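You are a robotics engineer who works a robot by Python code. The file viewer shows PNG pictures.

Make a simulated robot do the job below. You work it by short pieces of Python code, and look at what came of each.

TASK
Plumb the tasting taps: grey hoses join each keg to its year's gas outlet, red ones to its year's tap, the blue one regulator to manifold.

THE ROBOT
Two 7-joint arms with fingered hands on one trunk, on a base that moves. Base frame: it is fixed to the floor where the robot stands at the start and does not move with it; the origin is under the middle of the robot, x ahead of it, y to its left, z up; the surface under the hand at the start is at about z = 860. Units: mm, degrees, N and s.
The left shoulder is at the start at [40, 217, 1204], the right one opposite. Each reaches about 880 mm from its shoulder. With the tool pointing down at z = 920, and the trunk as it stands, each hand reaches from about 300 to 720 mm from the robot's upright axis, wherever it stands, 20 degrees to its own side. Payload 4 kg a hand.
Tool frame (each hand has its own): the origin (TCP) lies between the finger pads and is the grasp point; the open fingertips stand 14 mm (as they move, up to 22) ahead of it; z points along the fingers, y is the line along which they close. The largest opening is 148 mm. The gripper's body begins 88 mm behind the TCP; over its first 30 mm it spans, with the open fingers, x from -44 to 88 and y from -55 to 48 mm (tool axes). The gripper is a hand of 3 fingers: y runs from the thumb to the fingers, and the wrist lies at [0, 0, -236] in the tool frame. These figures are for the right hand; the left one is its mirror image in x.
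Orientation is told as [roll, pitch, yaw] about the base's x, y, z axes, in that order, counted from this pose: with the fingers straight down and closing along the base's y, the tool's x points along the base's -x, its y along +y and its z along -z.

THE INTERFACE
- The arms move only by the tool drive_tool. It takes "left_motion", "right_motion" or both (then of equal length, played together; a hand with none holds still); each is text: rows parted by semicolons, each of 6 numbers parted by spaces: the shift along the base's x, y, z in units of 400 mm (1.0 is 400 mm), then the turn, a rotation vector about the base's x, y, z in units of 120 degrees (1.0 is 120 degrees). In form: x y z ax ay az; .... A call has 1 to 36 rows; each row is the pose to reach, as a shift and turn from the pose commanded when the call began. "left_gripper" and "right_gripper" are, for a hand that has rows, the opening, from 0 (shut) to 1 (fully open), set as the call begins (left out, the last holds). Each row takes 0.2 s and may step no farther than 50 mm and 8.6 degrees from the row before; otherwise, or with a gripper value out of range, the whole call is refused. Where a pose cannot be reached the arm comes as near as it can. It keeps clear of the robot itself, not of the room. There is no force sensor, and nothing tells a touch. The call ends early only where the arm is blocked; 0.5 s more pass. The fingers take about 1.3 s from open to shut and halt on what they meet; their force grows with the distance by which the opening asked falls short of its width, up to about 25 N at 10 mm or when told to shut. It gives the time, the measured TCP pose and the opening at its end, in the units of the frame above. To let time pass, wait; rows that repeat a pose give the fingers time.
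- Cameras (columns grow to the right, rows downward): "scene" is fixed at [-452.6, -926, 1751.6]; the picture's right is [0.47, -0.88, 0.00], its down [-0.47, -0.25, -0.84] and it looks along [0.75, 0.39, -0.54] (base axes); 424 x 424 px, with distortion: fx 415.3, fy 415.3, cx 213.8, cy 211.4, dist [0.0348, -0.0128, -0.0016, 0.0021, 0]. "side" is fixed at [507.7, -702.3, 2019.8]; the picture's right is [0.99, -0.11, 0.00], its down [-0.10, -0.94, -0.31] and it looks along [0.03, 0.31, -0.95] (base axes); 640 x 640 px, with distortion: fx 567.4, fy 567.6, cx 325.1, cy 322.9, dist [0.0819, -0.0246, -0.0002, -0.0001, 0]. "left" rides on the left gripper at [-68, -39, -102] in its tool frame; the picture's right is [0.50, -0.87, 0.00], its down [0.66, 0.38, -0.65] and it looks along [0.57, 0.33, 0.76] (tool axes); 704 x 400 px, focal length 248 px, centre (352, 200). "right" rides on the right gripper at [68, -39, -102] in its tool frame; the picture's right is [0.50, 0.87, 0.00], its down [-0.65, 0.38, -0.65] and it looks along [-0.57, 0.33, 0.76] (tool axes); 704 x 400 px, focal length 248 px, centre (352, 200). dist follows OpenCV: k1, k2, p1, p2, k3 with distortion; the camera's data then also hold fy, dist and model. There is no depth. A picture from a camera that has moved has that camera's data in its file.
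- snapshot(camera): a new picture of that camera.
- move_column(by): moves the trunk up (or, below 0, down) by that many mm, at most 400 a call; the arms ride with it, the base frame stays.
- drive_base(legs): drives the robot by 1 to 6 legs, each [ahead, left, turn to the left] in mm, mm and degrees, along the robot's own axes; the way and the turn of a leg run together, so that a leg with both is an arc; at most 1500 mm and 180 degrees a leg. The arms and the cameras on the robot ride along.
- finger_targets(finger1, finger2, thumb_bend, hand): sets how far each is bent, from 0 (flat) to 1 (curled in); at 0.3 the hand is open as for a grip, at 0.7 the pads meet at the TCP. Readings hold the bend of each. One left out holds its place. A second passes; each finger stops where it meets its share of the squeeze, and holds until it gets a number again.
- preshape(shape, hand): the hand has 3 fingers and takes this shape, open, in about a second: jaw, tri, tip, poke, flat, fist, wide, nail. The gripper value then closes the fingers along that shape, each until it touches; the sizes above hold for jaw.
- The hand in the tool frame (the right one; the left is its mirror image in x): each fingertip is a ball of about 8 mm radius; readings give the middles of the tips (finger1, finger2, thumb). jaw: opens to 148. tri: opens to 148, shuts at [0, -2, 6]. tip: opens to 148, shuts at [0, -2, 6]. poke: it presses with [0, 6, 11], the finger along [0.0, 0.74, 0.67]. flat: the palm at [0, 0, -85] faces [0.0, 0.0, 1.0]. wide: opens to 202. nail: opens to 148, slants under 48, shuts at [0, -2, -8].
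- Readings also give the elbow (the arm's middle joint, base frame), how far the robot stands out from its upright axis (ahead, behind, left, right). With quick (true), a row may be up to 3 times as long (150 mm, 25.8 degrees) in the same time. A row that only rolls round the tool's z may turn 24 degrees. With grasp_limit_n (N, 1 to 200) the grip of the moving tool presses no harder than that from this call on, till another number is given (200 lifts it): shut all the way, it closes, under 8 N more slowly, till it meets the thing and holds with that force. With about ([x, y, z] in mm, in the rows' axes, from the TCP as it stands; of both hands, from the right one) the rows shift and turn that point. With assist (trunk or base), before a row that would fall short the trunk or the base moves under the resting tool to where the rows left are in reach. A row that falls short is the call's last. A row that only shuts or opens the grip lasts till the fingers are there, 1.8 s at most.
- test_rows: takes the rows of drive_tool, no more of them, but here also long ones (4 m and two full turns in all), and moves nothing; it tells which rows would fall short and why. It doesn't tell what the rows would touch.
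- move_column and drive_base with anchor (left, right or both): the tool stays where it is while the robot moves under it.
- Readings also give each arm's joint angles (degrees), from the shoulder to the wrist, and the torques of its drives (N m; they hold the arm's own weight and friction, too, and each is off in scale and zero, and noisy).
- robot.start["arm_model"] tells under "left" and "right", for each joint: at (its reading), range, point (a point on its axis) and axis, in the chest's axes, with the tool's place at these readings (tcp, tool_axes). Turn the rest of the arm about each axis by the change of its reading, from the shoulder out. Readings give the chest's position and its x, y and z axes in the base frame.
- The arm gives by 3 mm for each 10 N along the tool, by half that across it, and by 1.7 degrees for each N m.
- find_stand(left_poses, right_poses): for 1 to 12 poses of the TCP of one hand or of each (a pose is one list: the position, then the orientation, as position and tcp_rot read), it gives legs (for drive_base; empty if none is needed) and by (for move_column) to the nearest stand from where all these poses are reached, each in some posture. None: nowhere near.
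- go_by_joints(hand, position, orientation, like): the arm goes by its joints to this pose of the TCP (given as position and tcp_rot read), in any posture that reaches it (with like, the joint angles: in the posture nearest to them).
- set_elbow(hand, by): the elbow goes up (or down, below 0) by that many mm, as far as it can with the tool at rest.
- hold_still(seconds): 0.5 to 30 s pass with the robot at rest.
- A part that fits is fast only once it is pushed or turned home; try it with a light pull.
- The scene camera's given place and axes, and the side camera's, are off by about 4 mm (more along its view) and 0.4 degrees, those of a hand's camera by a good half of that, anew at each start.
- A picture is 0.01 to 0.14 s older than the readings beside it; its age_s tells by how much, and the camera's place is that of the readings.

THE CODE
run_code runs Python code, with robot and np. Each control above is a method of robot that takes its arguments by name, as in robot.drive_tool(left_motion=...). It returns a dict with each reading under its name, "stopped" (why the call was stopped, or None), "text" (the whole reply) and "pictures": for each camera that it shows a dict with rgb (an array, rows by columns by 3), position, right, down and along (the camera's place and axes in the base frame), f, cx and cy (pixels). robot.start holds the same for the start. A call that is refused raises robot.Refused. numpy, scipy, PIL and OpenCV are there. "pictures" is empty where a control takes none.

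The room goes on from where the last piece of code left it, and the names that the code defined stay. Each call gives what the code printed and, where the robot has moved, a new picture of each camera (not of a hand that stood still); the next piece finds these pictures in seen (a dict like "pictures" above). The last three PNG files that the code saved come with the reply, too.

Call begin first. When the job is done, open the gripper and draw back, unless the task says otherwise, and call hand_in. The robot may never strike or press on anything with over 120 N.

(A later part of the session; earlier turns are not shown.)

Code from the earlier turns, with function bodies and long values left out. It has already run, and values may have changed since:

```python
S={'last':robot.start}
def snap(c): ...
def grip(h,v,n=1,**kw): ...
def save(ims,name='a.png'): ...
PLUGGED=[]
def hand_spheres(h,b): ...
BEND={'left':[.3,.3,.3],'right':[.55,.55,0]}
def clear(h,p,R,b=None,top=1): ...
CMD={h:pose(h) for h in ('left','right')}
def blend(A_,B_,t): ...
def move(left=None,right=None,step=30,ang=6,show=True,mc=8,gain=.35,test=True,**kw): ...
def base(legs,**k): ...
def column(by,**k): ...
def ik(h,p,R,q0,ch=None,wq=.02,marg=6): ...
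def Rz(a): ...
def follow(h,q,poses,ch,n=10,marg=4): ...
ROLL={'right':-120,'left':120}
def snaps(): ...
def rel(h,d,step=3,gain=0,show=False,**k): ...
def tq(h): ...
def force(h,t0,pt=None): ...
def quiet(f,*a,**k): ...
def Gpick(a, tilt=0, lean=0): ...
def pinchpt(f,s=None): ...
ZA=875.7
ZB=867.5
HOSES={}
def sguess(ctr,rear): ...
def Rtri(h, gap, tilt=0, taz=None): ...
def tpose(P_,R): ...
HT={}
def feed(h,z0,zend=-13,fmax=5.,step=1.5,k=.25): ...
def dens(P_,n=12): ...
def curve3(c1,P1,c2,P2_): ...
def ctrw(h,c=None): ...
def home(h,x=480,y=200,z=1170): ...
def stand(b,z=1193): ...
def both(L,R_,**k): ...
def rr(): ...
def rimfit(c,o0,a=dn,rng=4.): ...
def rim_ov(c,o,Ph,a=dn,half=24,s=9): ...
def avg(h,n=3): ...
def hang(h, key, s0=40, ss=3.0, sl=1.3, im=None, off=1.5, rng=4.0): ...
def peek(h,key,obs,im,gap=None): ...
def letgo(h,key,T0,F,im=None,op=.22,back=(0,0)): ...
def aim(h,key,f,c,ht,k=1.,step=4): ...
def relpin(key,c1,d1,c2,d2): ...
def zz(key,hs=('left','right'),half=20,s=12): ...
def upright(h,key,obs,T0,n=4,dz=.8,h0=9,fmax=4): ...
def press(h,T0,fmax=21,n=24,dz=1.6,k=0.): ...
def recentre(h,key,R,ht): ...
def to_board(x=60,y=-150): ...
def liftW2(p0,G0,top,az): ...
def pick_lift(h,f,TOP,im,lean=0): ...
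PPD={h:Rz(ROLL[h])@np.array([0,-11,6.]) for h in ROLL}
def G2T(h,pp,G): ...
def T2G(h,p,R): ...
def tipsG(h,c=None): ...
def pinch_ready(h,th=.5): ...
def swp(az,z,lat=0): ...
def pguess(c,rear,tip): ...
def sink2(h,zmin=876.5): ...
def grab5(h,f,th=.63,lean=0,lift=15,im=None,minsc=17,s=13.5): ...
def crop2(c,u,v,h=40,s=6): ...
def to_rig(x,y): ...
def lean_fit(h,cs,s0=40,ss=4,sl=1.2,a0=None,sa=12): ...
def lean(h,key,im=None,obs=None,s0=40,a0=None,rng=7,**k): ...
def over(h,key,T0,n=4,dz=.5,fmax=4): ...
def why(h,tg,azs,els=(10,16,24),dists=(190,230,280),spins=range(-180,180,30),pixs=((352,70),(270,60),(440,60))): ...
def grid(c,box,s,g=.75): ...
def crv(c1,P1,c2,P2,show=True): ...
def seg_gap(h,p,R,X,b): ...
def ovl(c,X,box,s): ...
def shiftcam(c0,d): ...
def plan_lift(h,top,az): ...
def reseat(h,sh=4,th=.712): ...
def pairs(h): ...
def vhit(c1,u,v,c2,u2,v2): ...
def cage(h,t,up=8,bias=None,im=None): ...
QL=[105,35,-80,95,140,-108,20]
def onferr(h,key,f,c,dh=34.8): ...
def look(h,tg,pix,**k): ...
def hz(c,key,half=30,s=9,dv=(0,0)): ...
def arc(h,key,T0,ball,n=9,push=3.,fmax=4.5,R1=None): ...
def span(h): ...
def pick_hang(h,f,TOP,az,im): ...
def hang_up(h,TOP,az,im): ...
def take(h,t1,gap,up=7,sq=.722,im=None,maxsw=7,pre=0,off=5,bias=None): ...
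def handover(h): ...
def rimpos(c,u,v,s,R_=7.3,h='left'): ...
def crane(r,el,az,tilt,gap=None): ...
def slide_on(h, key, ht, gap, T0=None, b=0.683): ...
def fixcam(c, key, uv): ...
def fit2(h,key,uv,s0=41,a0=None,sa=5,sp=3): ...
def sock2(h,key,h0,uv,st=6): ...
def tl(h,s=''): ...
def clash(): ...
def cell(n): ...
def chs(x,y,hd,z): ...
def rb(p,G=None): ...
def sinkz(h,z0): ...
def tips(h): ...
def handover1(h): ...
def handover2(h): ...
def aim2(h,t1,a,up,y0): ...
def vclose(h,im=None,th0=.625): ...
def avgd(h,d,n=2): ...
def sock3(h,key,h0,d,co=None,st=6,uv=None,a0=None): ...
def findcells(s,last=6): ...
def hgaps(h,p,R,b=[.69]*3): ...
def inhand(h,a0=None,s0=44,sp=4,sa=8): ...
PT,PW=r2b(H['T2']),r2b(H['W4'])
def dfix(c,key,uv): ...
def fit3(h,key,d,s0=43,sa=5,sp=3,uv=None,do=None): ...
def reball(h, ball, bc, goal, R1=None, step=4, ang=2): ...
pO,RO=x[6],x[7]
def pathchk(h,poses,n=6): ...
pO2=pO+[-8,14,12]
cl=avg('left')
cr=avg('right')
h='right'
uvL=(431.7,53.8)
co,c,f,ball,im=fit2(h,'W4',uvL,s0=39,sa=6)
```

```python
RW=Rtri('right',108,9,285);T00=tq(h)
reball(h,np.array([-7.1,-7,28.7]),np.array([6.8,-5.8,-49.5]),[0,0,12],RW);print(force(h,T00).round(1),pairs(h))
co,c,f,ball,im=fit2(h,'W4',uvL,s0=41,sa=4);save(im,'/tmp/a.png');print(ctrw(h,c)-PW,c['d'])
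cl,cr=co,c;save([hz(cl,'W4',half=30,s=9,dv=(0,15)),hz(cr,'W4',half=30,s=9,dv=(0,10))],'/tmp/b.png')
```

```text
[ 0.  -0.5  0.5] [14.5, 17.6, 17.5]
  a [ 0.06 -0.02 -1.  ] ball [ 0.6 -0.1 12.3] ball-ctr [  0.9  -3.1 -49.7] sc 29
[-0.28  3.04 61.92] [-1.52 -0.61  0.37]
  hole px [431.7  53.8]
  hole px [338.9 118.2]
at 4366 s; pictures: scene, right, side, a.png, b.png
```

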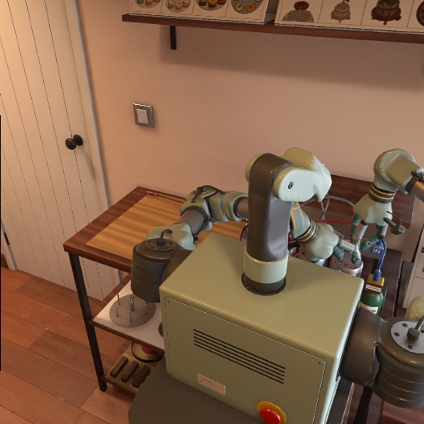

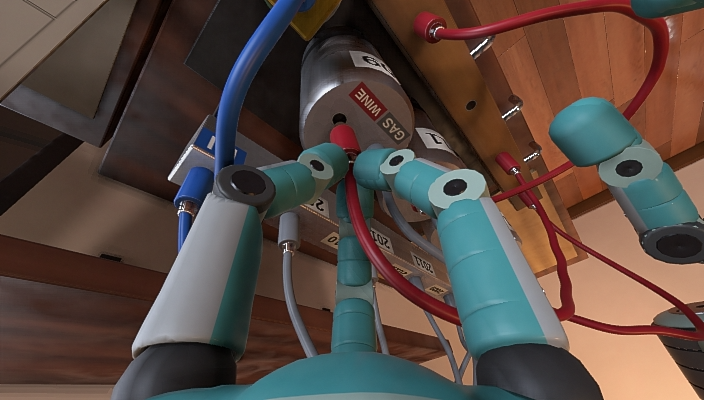

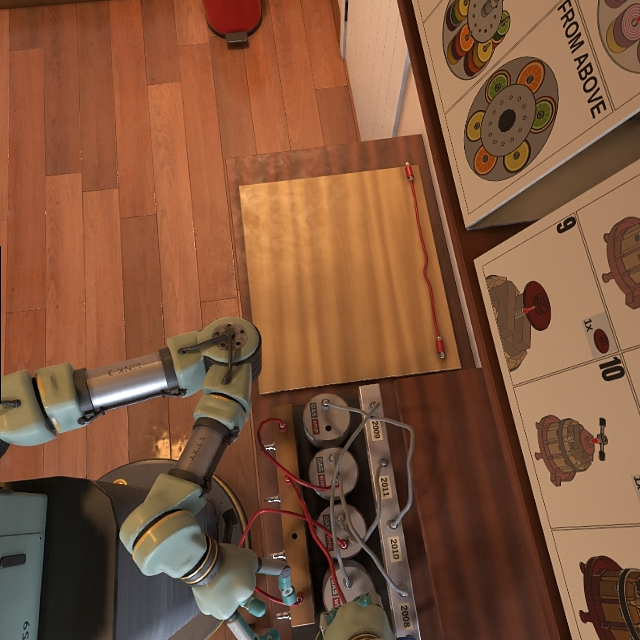

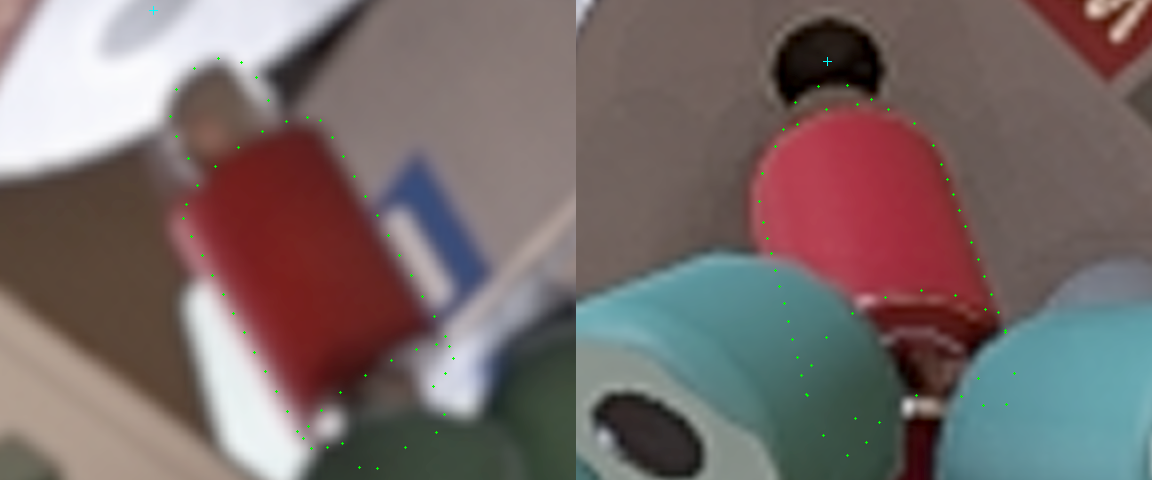

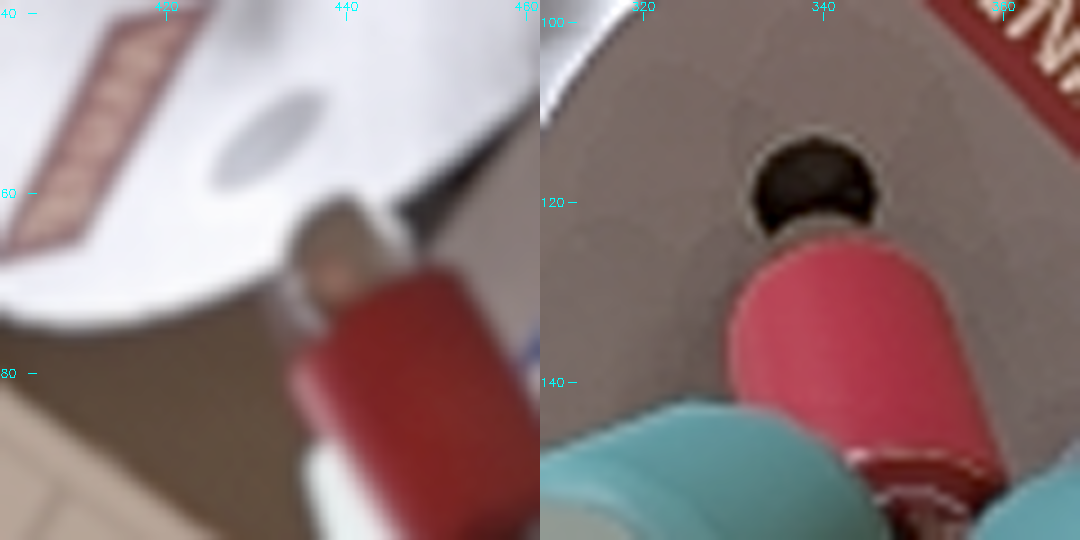

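```python
b=relpin('W4',cl,np.array([439.3-431.5,66-54.]),cr,np.array([340.3-339.1,127.5-118.8]))
dR=np.array(c['d']);m_=(b+ball)/2;quiet(rel,h,[-m_[0],-m_[1],-4],step=2)
z,F,T0=feed(h,m_[2]-4-4.3,zend=-8.5,fmax=2.8,k=0)
c,f,top,ctr,im=sock3(h,'W4',6,dR,co=np.array([-2.69,-1.43,-2.18]),uv=(431.5,54));save(im,'/tmp/a.png')
```

```text
ball [ 0.4 -0.1 12.1] [0.3 0.3]
[(np.float64(2.4), [0.3, 0.0, -0.3]), (np.float64(0.9), [-0.0, -0.1, 0.0]), (np.float64(-0.6), [0.0, -0.1, -0.2]), (np.float64(-2.1), [0.3, 0.2, -0.2]), (np.float64(-3.6), [0.0, 0.2, 0.3]), (np.float64(-5.1), [-0.2, -0.2, 1.8]), (np.float64(-6.6), [-0.2, -0.2, 3.1])]
   W4 gap 10.1 a [ 0.04 -0.06 -1.  ] sc 27 top [-2.3  2.4 43.7] grip [-0.7  1.5 50.1] [14.5, 17.6, 17.5]
at 4370 s; pictures: scene, right, side, a.png
```

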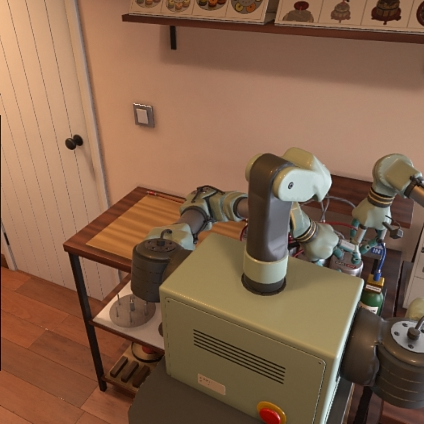

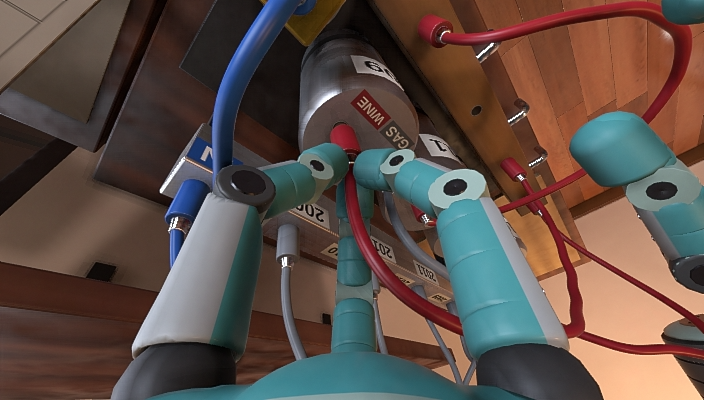

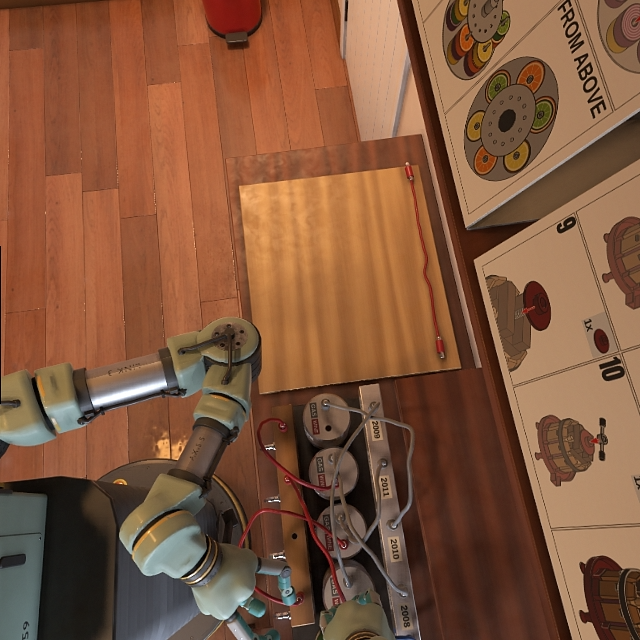

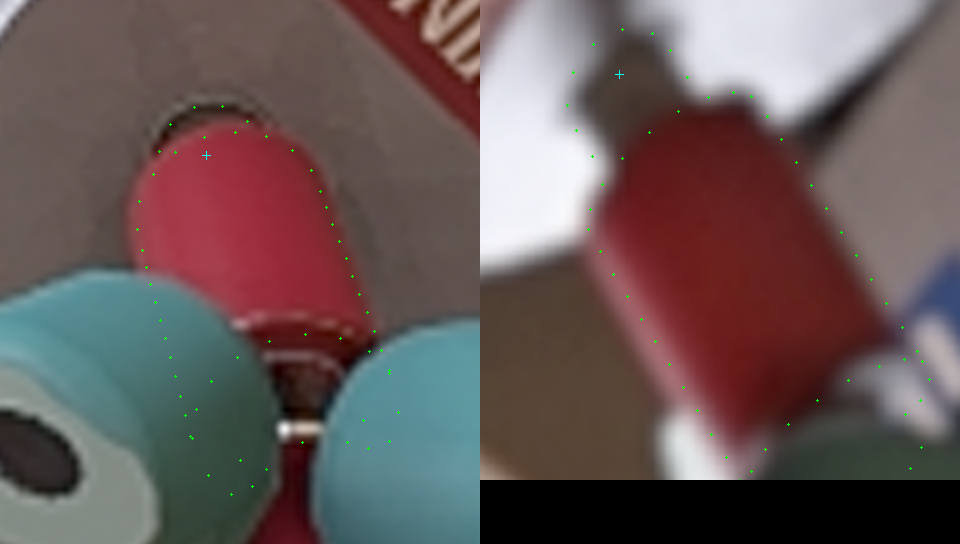

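```python
dO=np.array([-2.69,-1.43,-2.18])
quiet(rel,h,[.3,-.6,0],step=2)
F=press(h,T0,fmax=7.5,dz=1.2,k=.15,n=10)
c,f,top,ctr,im=sock3(h,'W4',5,dR,co=dO,uv=(431.5,54));save(im,'/tmp/a.png')
```

```text
press [3.9, 4.2, 4.3, 5.7, 6.5, 7.8] lat [0.7 0.7]
   W4 gap 5.8 a [ 0.07 -0.05 -1.  ] sc 25 top [-3.2  2.3 39.3] grip [-2.7  0.8 45.4] [13.0, 18.8, 16.9]
at 4374 s; pictures: scene, right, side, a.png
```

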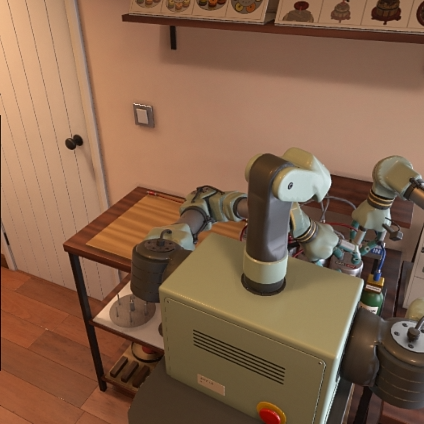

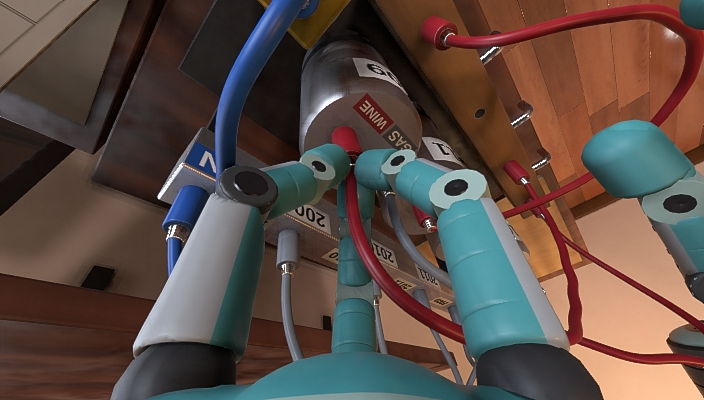

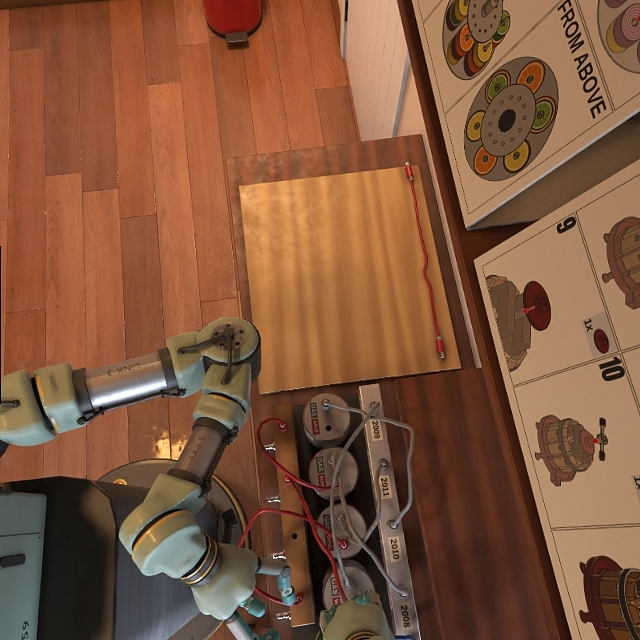

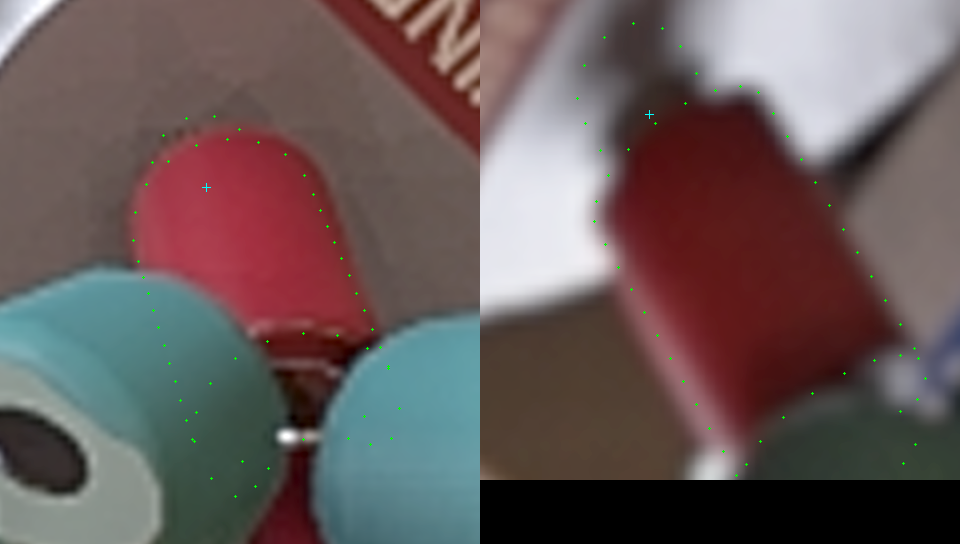

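```python
quiet(rel,h,[1.8,-.5,0],step=2);print(force(h,T0).round(1))
F=press(h,T0,fmax=14,dz=1.2,k=.15,n=12)
c,f,top,ctr,im=sock3(h,'W4',2,dR,co=dO,uv=(431.5,54));save(im,'/tmp/a.png')
```

```text
[0.3 0.8 7.1]
  press [8.8, 10.0, 8.7, 8.2, 10.1, 14.4] lat [ 0.2 -0.5]
   W4 gap 4.7 a [ 0.13 -0.07 -0.99] sc 24 top [-5.3  3.3 37.9] grip [ 0.4  2.5 40.5] [14.3, 16.7, 16.5]
at 4378 s; pictures: scene, right, side, a.png
```

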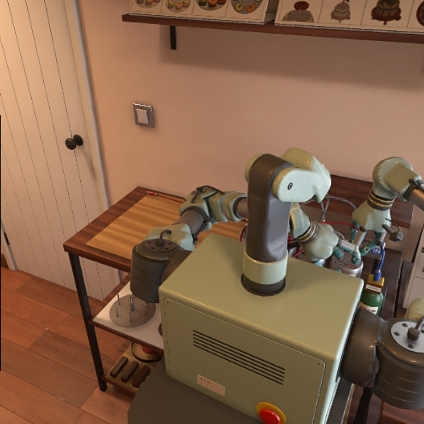

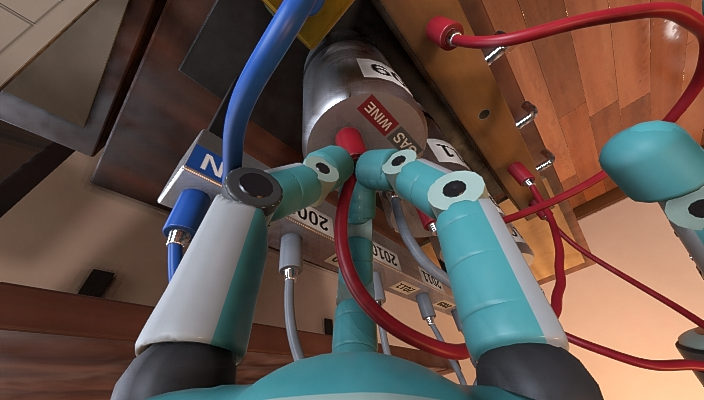

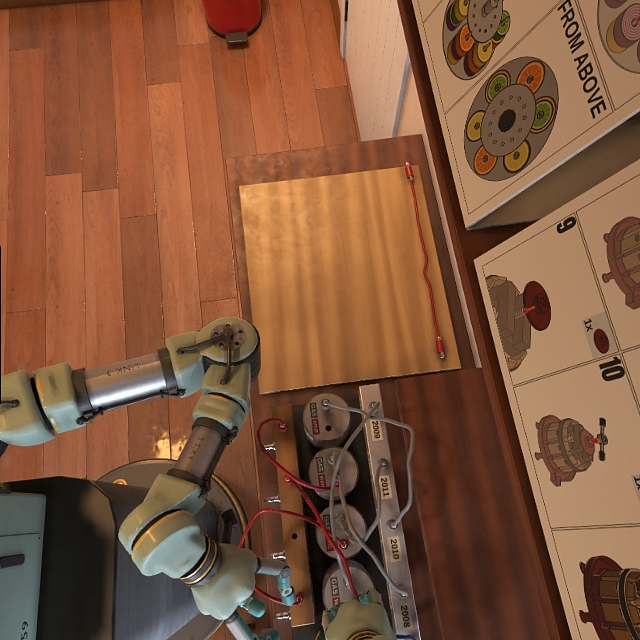

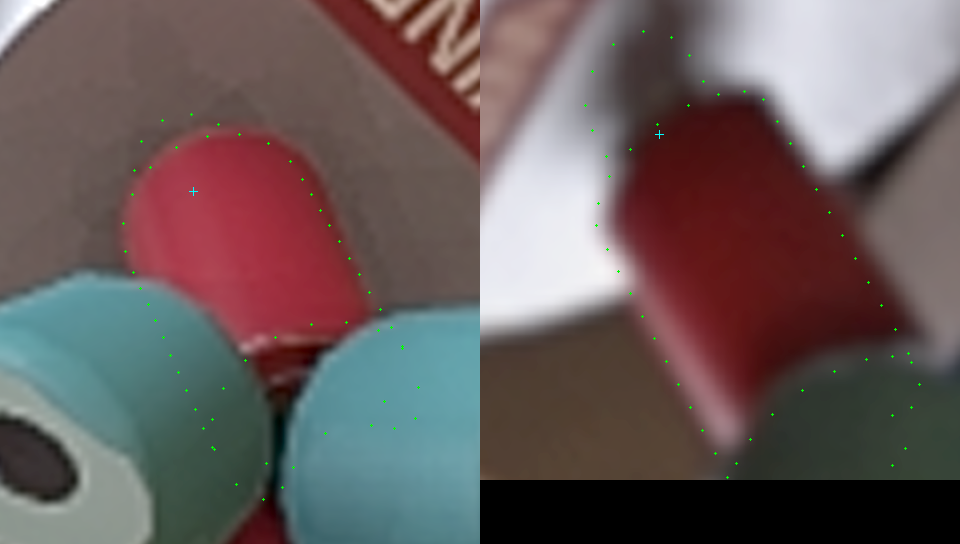

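```python
for i in range(2): quiet(rel,h,[.4,-1.2,0],step=2);print(force(h,T0).round(1))
F=press(h,T0,fmax=25,dz=1.2,k=.15,n=14)
c,f,top,ctr,im=sock3(h,'W4',1,dR,co=dO,uv=(431.5,54));save(im,'/tmp/a.png')
```

```text
[-0.1  0.3 14.5]
[0.2 0.4 9.1]
  press [9.9, 9.0, 9.3, 12.7, 15.7, 16.8, 19.3, 20.9, 25.1] lat [-0.6 -0.6]
   W4 gap 0.6 a [ 0.22 -0.1  -0.97] sc 26 top [-7.4  4.  33.3] grip [ 2.4 -1.1 36. ] [13.3, 17.8, 16.3]
at 4384 s; pictures: scene, right, side, a.png
```

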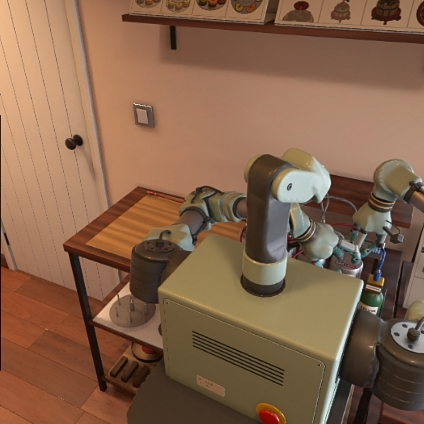

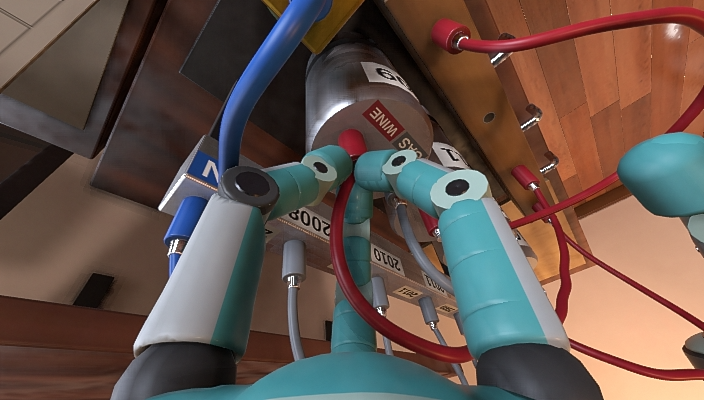

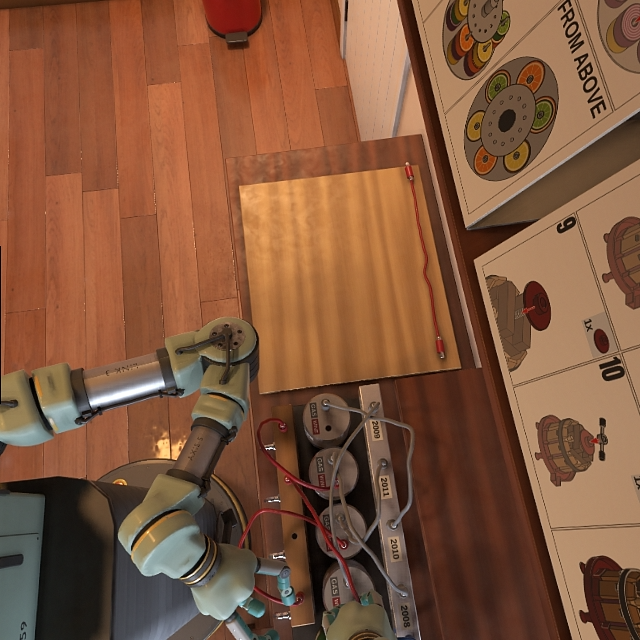

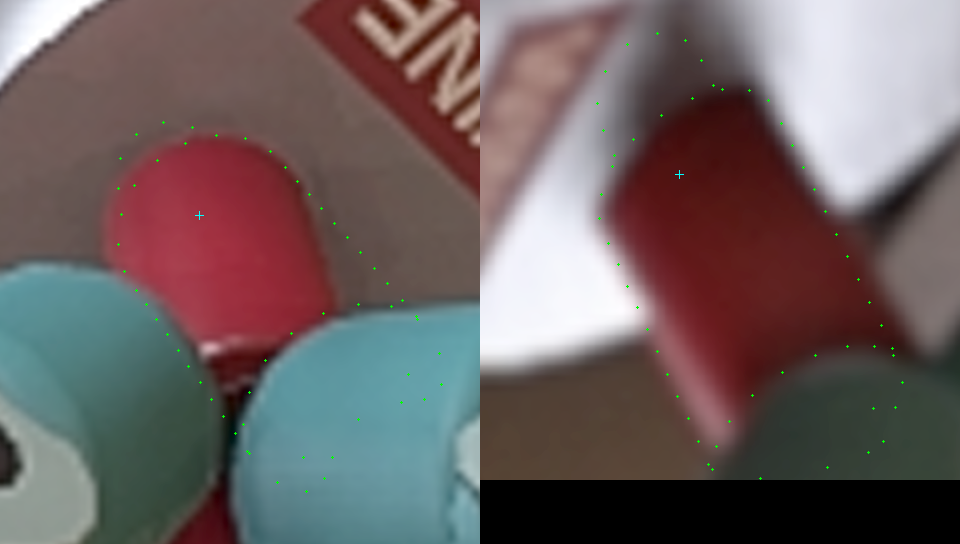

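```python
letgo(h,'W4',T0,F,None,op=.2)
c,f,top,ctr,im=sock3(h,'W4',1,dR,co=dO,uv=(431.5,54),st=3);save(im,'/tmp/a.png')
```

```text
pull [8.0, 7.2, 4.2, 3.7, 2.5, 0.7, -1.1, -3.1]
   W4 gap -0.9 x [-0.13 -0.08 -0.92 -0.52 -0.03] sc 39.6 holes 1 [-1.57 -1.45 -0.95]
   W4 gap 0.4 a [ 0.01 -0.   -1.  ] sc 33 top [-0.4  0.2 34.1] grip [ 2.3 -0.4 52.1] [40.4, 39.1, 39.0]
at 4394 s; pictures: scene, right, side, a.png
```

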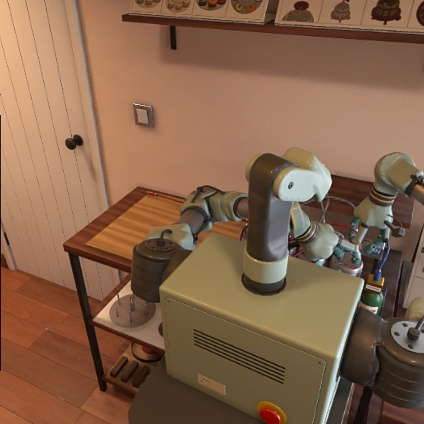

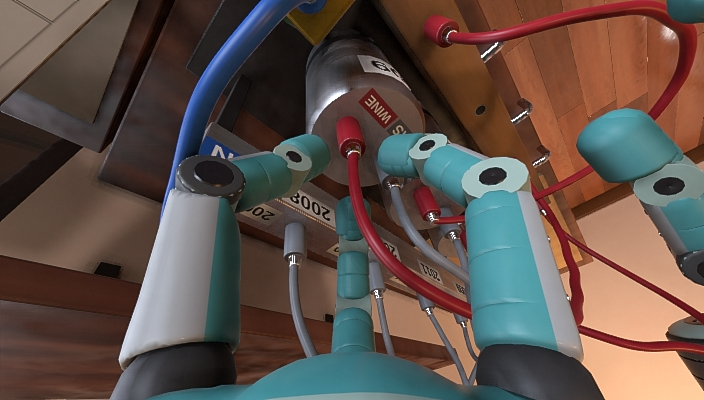

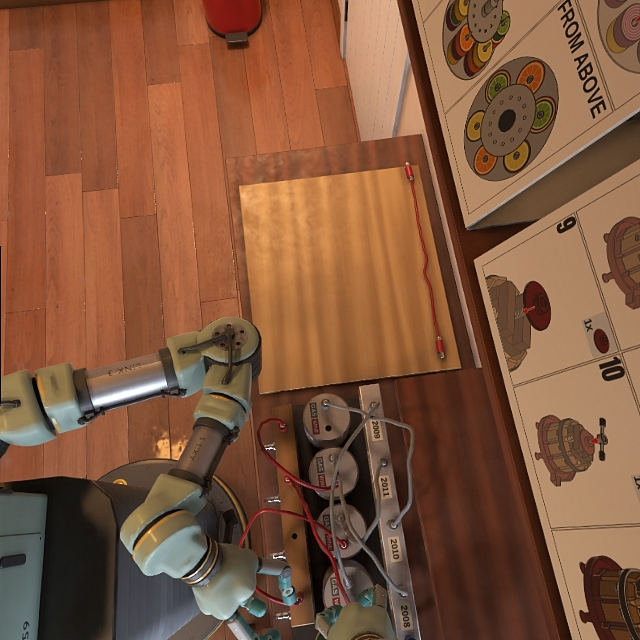

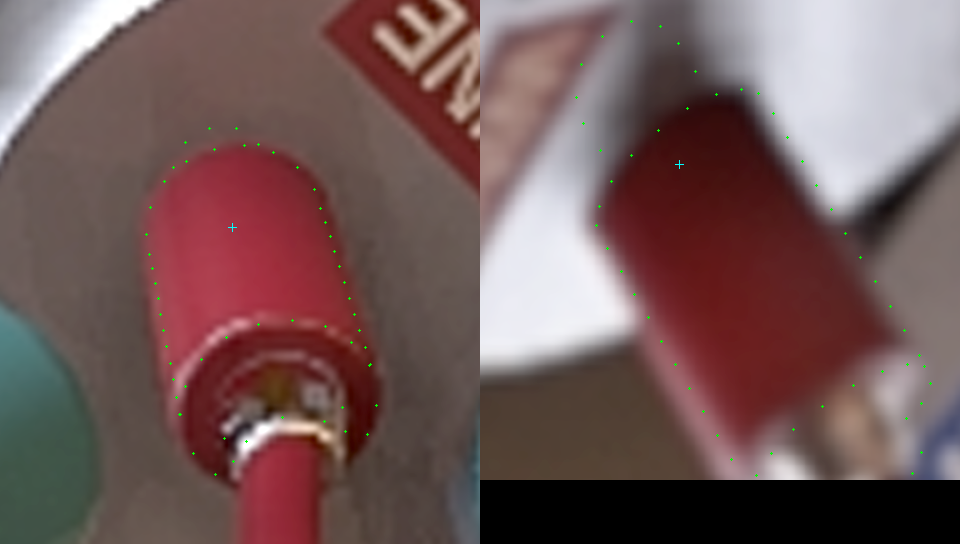

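```python
PLUGGED.append('W4') if isinstance(PLUGGED,list) else PLUGGED.add('W4')
move(left=(pO+[-30,60,70],CMD['left'][1]),step=10,show=False)
quiet(rel,h,[0,0,14],step=5,gain=.5);grip(h,.3);BEND[h]=[.7-.385*.3]*3;T00=tq(h)
for d in ([0,0,35],[0,-3,35],[0,-3,45]):
    quiet(rel,h,d,step=8,gain=.5);print(force(h,T00).round(1))
VR1=avg('right');save([VR1['rgb']],'/tmp/a.png');print(ctrw(h),ctrw('left'))
```

```text
[ 0.5  0.2 -0.2]
[ 0.1 -0.3  0.2]
[-0.3 -0.3  0.3]
[ 537.26 -852.09 1188.97] [ 399.28 -783.55 1145.48]
at 4403 s; pictures: scene, right, left, side, a.png
```

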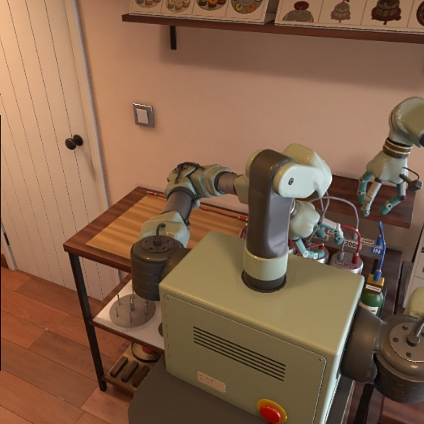

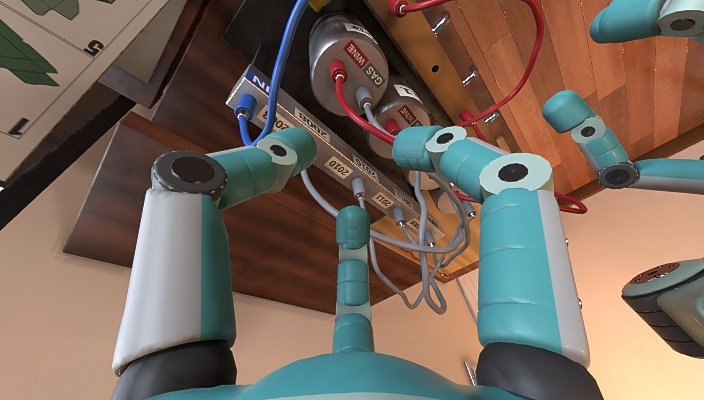

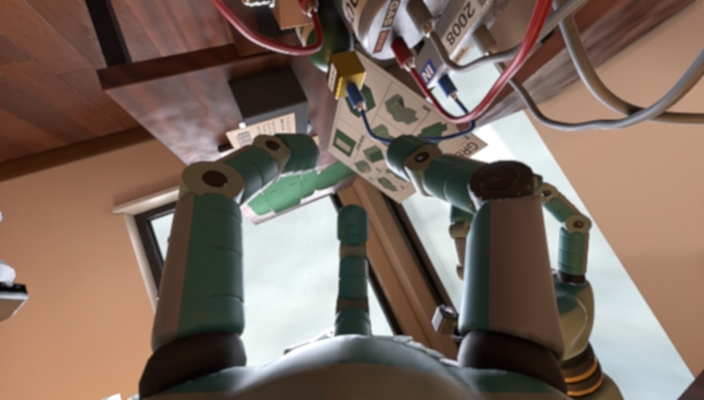

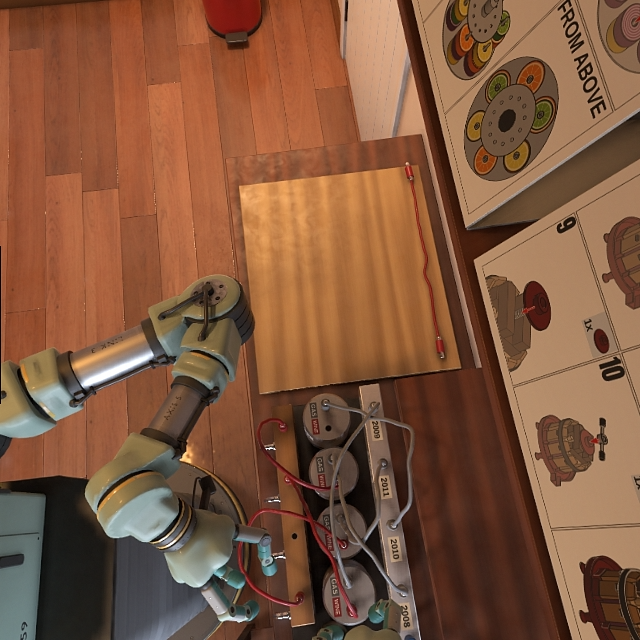

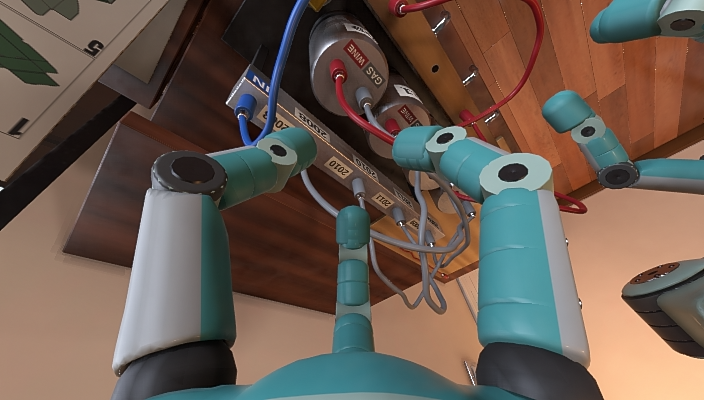

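```python
b=S['last']['robot x, y, heading'];base([[-150-b[0],0,0]])
grip('left',.5);grip('right',.5);BEND['left']=[.51]*3;BEND['right']=[.51]*3
home('left');home('right')
S['side']=snaps();VR2=avg('right');VL2=avg('left')
b=S['last']['robot x, y, heading'];base([[0,-150-b[1],-b[2]]])
sc=snap('scene');s_=snaps()
save([grid(s_,(370,640,220,440),4),grid(sc,(160,340,215,395),6)],'/tmp/a.png')
```

```text
base [-151.4, -761.6, -0.0] None
plan [102.  56. -78. 123. 119. -98.  69.] 0.0
left [ 327.4 -561.2 1170.5] [  30.1   -0.2 -119.9] gap 73.8 q [102  56 -77 124 120 -98  70] elb [ 108 -259 1295]
plan [102.  56. -78. 123. 119. -97.  69.] 0.0
right [ 329.7 -962.4 1170.6] [ 30.4   0.  -60.1] gap 73.7 q [103  56 -79 124 118 -97  70] elb [  105 -1266  1301]
no holes
base [-149.4, -156.1, -0.1] None
at 4415 s; pictures: scene, right, left, side, a.png
```

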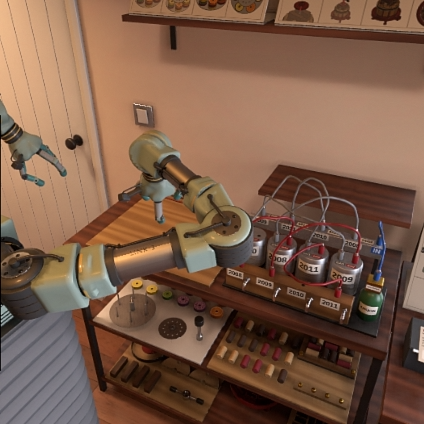

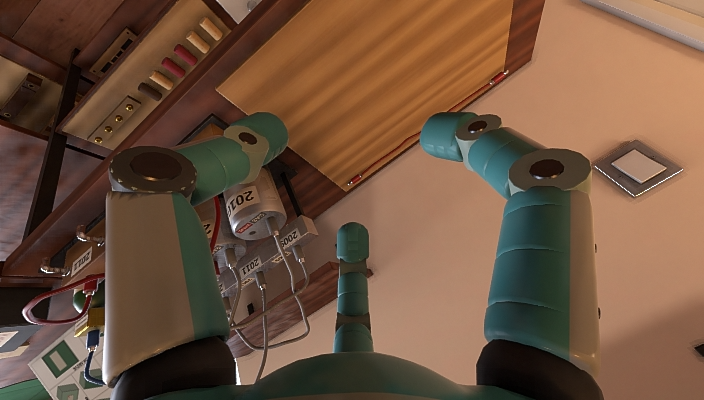

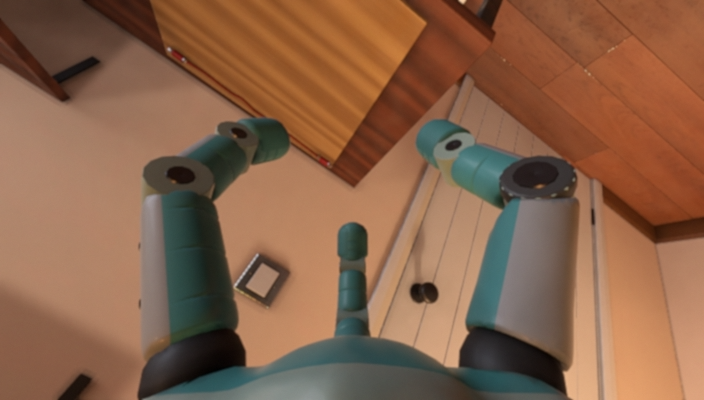

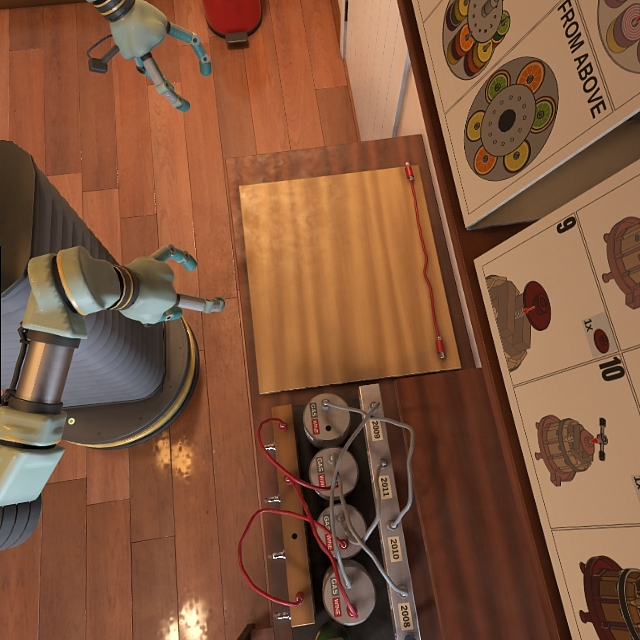

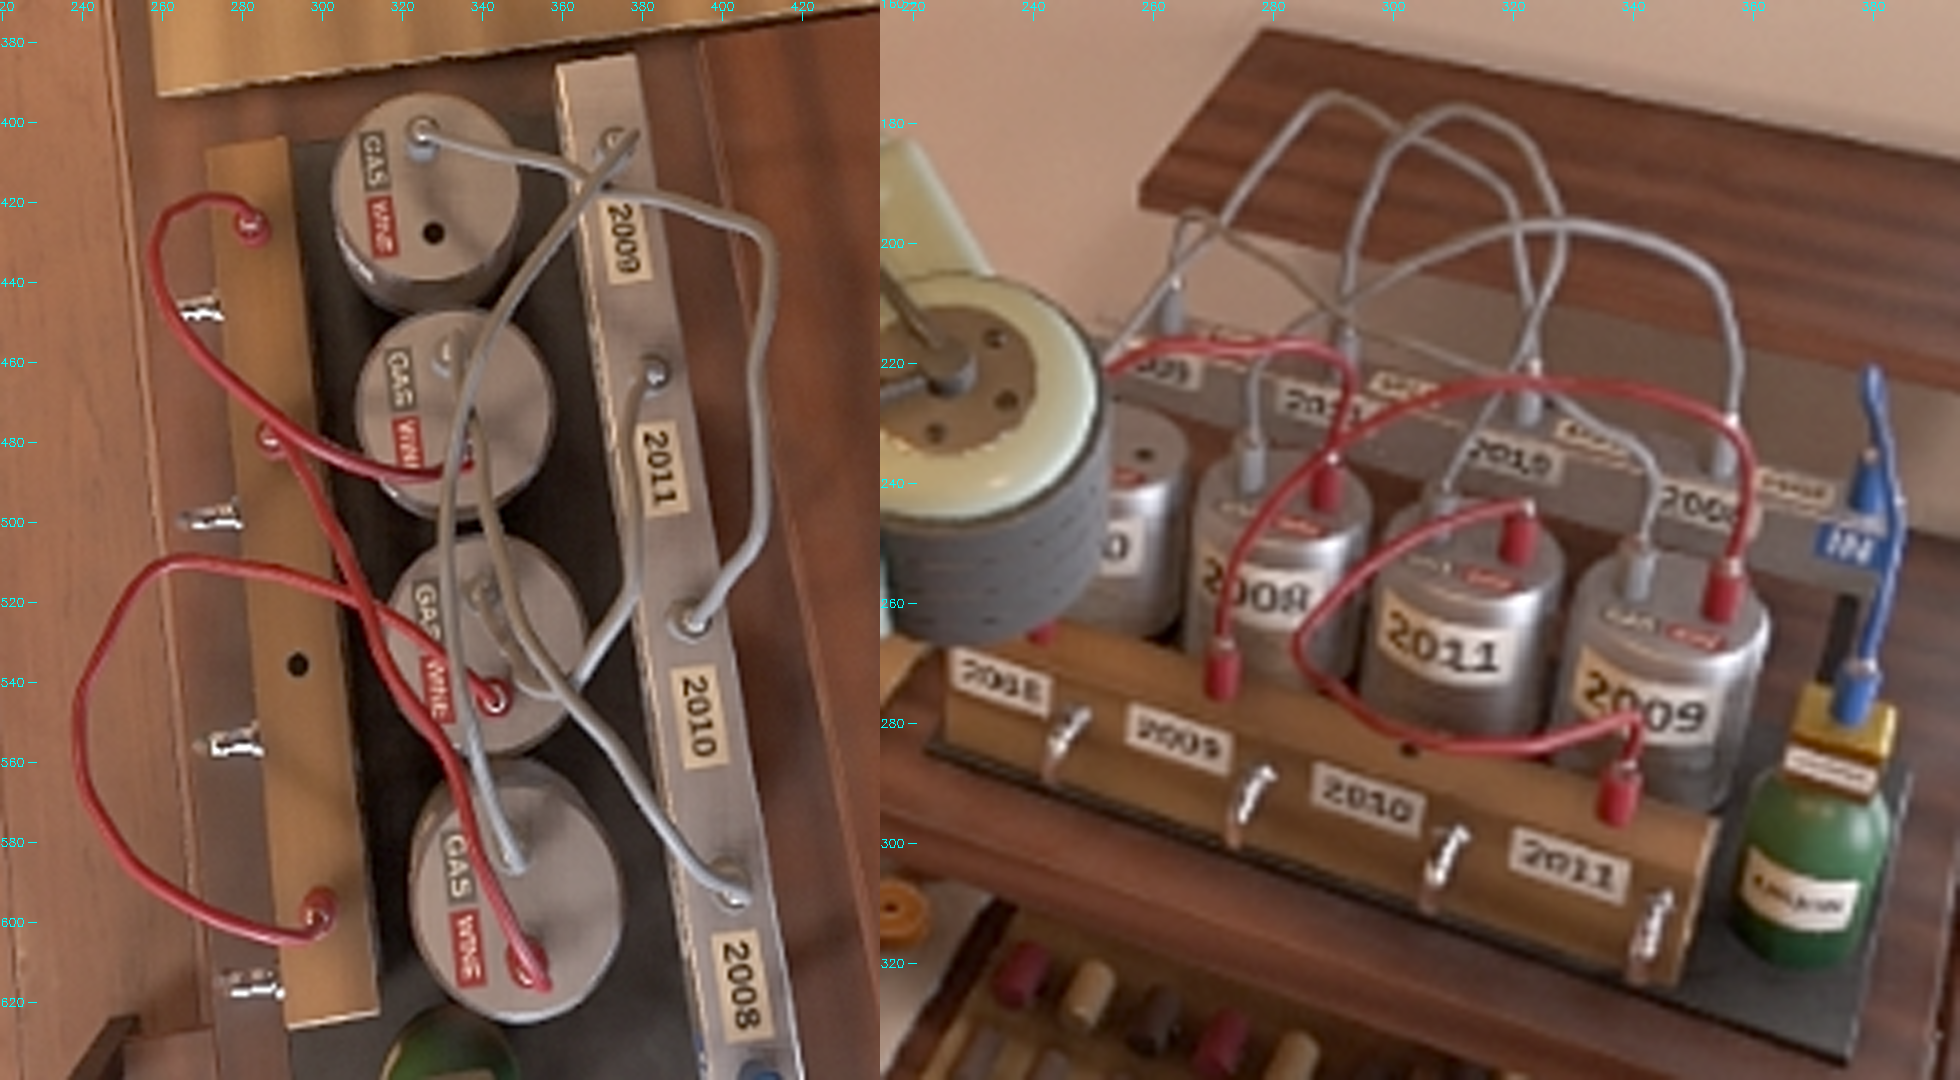

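```python
out=curve3(s_,[(294,485),(302,499),(309,517),(318,537),(330,555),(337,578),(347,602),(355,616)],sc,[(271.5,265),(273,255),(279,243),(292,232),(308,224.5),(324,223),(341,225),(355,230),(359,238),(357,250)])
for o in out: print(o[0].round(),round(o[1],1),o[2])
HOSES['R4']=dens([PT+[0,0,34]]+[o[0] for o in out]+[PW+[0,0,34]])
S['side']=s_;o,a=sguess((567,97),(573,120));print(o,a,sguess((660,615),(657,592)))
```

```text
[ 462. -654. 1060.] 0.1 25
[ 474. -678. 1090.] 1.1 38
[ 483. -705. 1113.] 0.7 50
[ 494. -733. 1124.] 1.1 61
[ 509. -760. 1124.] 0.9 72
[ 516. -790. 1125.] 0.6 83
[ 526. -822. 1119.] 0.4 95
[ 537. -846. 1085.] 0.1 108
[775.4   36.94 875.7 ] [-0.08  1.    0.  ] (array([ 779.7, -408.6,  875.7]), array([-0.04, -1.  ,  0.  ]))
at 4415 s; pictures: none, as the robot has not moved
```

```python
f=dict(o=np.array([775.4,30,875.7]),a=a)
for ln in (0,4,8,12):
    tg=G2T('left',np.r_[pinchpt(f,13.5)[:2],880],Gpick(a,0,ln))
    s=''
    for bx,by,cz in ((60,-150,1190),(70,-150,1130),(70,-120,1100)):
        ch=stand((bx,by),cz);q,e=ik('left',*tg,QL,ch);s+=' %s %.1f'%(np.round(q).astype(int),e)
    print(ln,clear('left',*tg,b=[.705,.705,.5],top=3),s)
print(S['last'].get('robot stands out'),[ (k,v) for k,v in S['last'].items() if 'stand' in k or 'out' in k])
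```

```text
0 [(-11.7, 'wall', 'wrist'), (5.0, 'table', 'f3_2'), (359.0, 'upper', 'wrist')]  [ 84   1 -92  11 117 -92  43] 32.9 [  89    0  -92   11  123 -101   46] 24.0 [  92   -2  -90   11  123 -104   50] 26.1
4 [(2.6, 'table', 'f3_2'), (5.5, 'wall', 'wrist'), (358.8, 'upper', 'wrist')]  [ 84   0 -92  11 116 -89  42] 22.1 [ 89   0 -94  11 123 -98  46] 13.2 [  92   -2  -91   11  122 -102   50] 15.2
8 [(0.3, 'table', 'f3_2'), (14.5, 'wall', 'palm'), (359.9, 'upper', 'wrist')]  [ 84   0 -95  11 117 -87  41] 11.3 [ 89   0 -96  11 123 -96  45] 2.3 [ 92  -2 -94  11 123 -99  49] 4.4
12 [(-2.0, 'table', 'f3_2'), (22.3, 'wall', 'palm'), (362.1, 'upper', 'wrist')]  [ 84   1 -99  13 119 -84  41] 0.5 [ 91  10 -98  34 118 -90  56] 0.0 [ 93   6 -98  31 121 -94  58] 0.0
None [('stands out', [539.0, 276.0, 575.0, 566.0])]
at 4415 s; pictures: none, as the robot has not moved
```

```python
print(ZB,ZA,PPD,ROLL)
for th in (0,.15,.3,.5,.62,.85,1.):
    sp,nm=hand_spheres('left',[.705,.705,th]);print(th,[(n,s.round().tolist()) for n,s in zip(nm,sp) if n.startswith('f3')][-7:])
```

```text
867.5 875.7 {'right': array([-11.,  -0.,   6.]), 'left': array([11., -0.,  6.])} {'right': -90, 'left': 90}
0 [('f3_1', [-0.0, -92.0, -44.0, 10.0]), ('f3_1', [-0.0, -98.0, -38.0, 10.0]), ('f3_1', [-0.0, -105.0, -32.0, 10.0]), ('f3_2', [-0.0, -108.0, -28.0, 9.0]), ('f3_2', [-0.0, -110.0, -24.0, 9.0]), ('f3_2', [-0.0, -112.0, -20.0, 8.0]), ('f3_2', [-0.0, -115.0, -16.0, 8.0])]
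0.15 [('f3_1', [-0.0, -83.0, -38.0, 10.0]), ('f3_1', [-0.0, -88.0, -31.0, 10.0]), ('f3_1', [-0.0, -93.0, -24.0, 10.0]), ('f3_2', [-0.0, -94.0, -19.0, 9.0]), ('f3_2', [-0.0, -96.0, -14.0, 9.0]), ('f3_2', [-0.0, -97.0, -10.0, 8.0]), ('f3_2', [-0.0, -98.0, -5.0, 8.0])]
0.3 [('f3_1', [-0.0, -75.0, -32.0, 10.0]), ('f3_1', [-0.0, -78.0, -23.0, 10.0]), ('f3_1', [-0.0, -81.0, -15.0, 10.0]), ('f3_2', [-0.0, -81.0, -10.0, 9.0]), ('f3_2', [-0.0, -82.0, -4.0, 9.0]), ('f3_2', [-0.0, -82.0, 1.0, 8.0]), ('f3_2', [-0.0, -82.0, 6.0, 8.0])]
0.5 [('f3_1', [-0.0, -62.0, -29.0, 10.0]), ('f3_1', [-0.0, -60.0, -20.0, 10.0]), ('f3_1', [-0.0, -59.0, -12.0, 10.0]), ('f3_2', [-0.0, -56.0, -8.0, 9.0]), ('f3_2', [-0.0, -52.0, -3.0, 9.0]), ('f3_2', [-0.0, -48.0, 1.0, 8.0]), ('f3_2', [-0.0, -45.0, 6.0, 8.0])]
0.62 [('f3_1', [-0.0, -46.0, -25.0, 10.0]), ('f3_1', [-0.0, -42.0, -17.0, 10.0]), ('f3_1', [-0.0, -38.0, -10.0, 10.0]), ('f3_2', [-0.0, -34.0, -6.0, 9.0]), ('f3_2', [-0.0, -30.0, -2.0, 9.0]), ('f3_2', [-0.0, -26.0, 2.0, 8.0]), ('f3_2', [-0.0, -22.0, 6.0, 8.0])]
0.85 [('f3_1', [-0.0, -19.0, -31.0, 10.0]), ('f3_1', [-0.0, -12.0, -26.0, 10.0]), ('f3_1', [-0.0, -4.0, -21.0, 10.0]), ('f3_2', [0.0, 1.0, -20.0, 9.0]), ('f3_2', [0.0, 5.0, -18.0, 9.0]), ('f3_2', [0.0, 9.0, -16.0, 8.0]), ('f3_2', [0.0, 13.0, -14.0, 8.0])]
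1.0 [('f3_1', [-0.0, -9.0, -36.0, 10.0]), ('f3_1', [-0.0, -1.0, -33.0, 10.0]), ('f3_1', [0.0, 8.0, -30.0, 10.0]), ('f3_2', [0.0, 13.0, -32.0, 9.0]), ('f3_2', [0.0, 17.0, -35.0, 9.0]), ('f3_2', [0.0, 22.0, -37.0, 8.0]), ('f3_2', [0.0, 27.0, -40.0, 8.0])]
at 4415 s; pictures: none, as the robot has not moved
```

```python
b=S['last']['robot x, y, heading'];print(b)
move(right=tpose([b[0]+430,b[1]-130,1200],Rtri('right',50,25)),show=False,step=20)
base([[0,-170-b[1],-15-b[2]]]);b=S['last']['robot x, y, heading']
d=Rz(-b[2])@np.array([52-b[0],-170-b[1],0]);base([[d[0],d[1],0]]);column(1160-S['last']['chest position'][2]);rr()
for ln in (4,6,8,10):
    tg=G2T('left',np.r_[pinchpt(f,13.5)[:2],880],Gpick(a,0,ln));t1_=G2T('left',np.r_[pinchpt(f,13.5)[:2]-[30,0],990],Gpick(a,0,ln+8))
    print(ln,clear('left',*tg,b=[.705,.705,.5],top=2),follow('left',S['last']['left_joint angles'],[t1_,tg],None))
```

```text
[-149.4, -156.1, -0.1]
  OFF right [ 0.93 -3.66  0.06] 0.3
base [-158.1, -171.2, -14.8] None
base [56.1, -166.3, -14.9] None
chest [59.8, -169.5, 1161.2] None
  left [ 575.  -98. 1083.] r [43.8 45.1 45.4] [103, 56, -79, 124, 118, -97, 70]
  right [ 441. -405. 1119.] r [45.1 44.1 45.6] [109, 48, -77, 123, 134, -100, 60]
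4 [(2.6, 'table', 'f3_2'), (5.5, 'wall', 'wrist')] (array([  85.88,   31.59,  -88.84,   42.39,  117.33, -100.07,   61.26]), np.float64(0.016435833943993623))
6 [(1.4, 'table', 'f3_2'), (10.6, 'wall', 'palm')] (array([ 85.65,  33.77, -88.54,  47.57, 114.88, -98.01,  63.48]), np.float64(0.012461140485706049))
8 [(0.3, 'table', 'f3_2'), (14.5, 'wall', 'palm')] (array([ 85.37,  35.67, -88.25,  52.1 , 112.37, -96.06,  65.45]), np.float64(0.010785255377101692))
10 [(-0.9, 'table', 'f3_2'), (18.4, 'wall', 'palm')] (array([ 85.05,  37.37, -87.96,  56.18, 109.83, -94.21,  67.27]), np.float64(0.009334131531121542))
at 4423 s; pictures: scene, right, left, side
```

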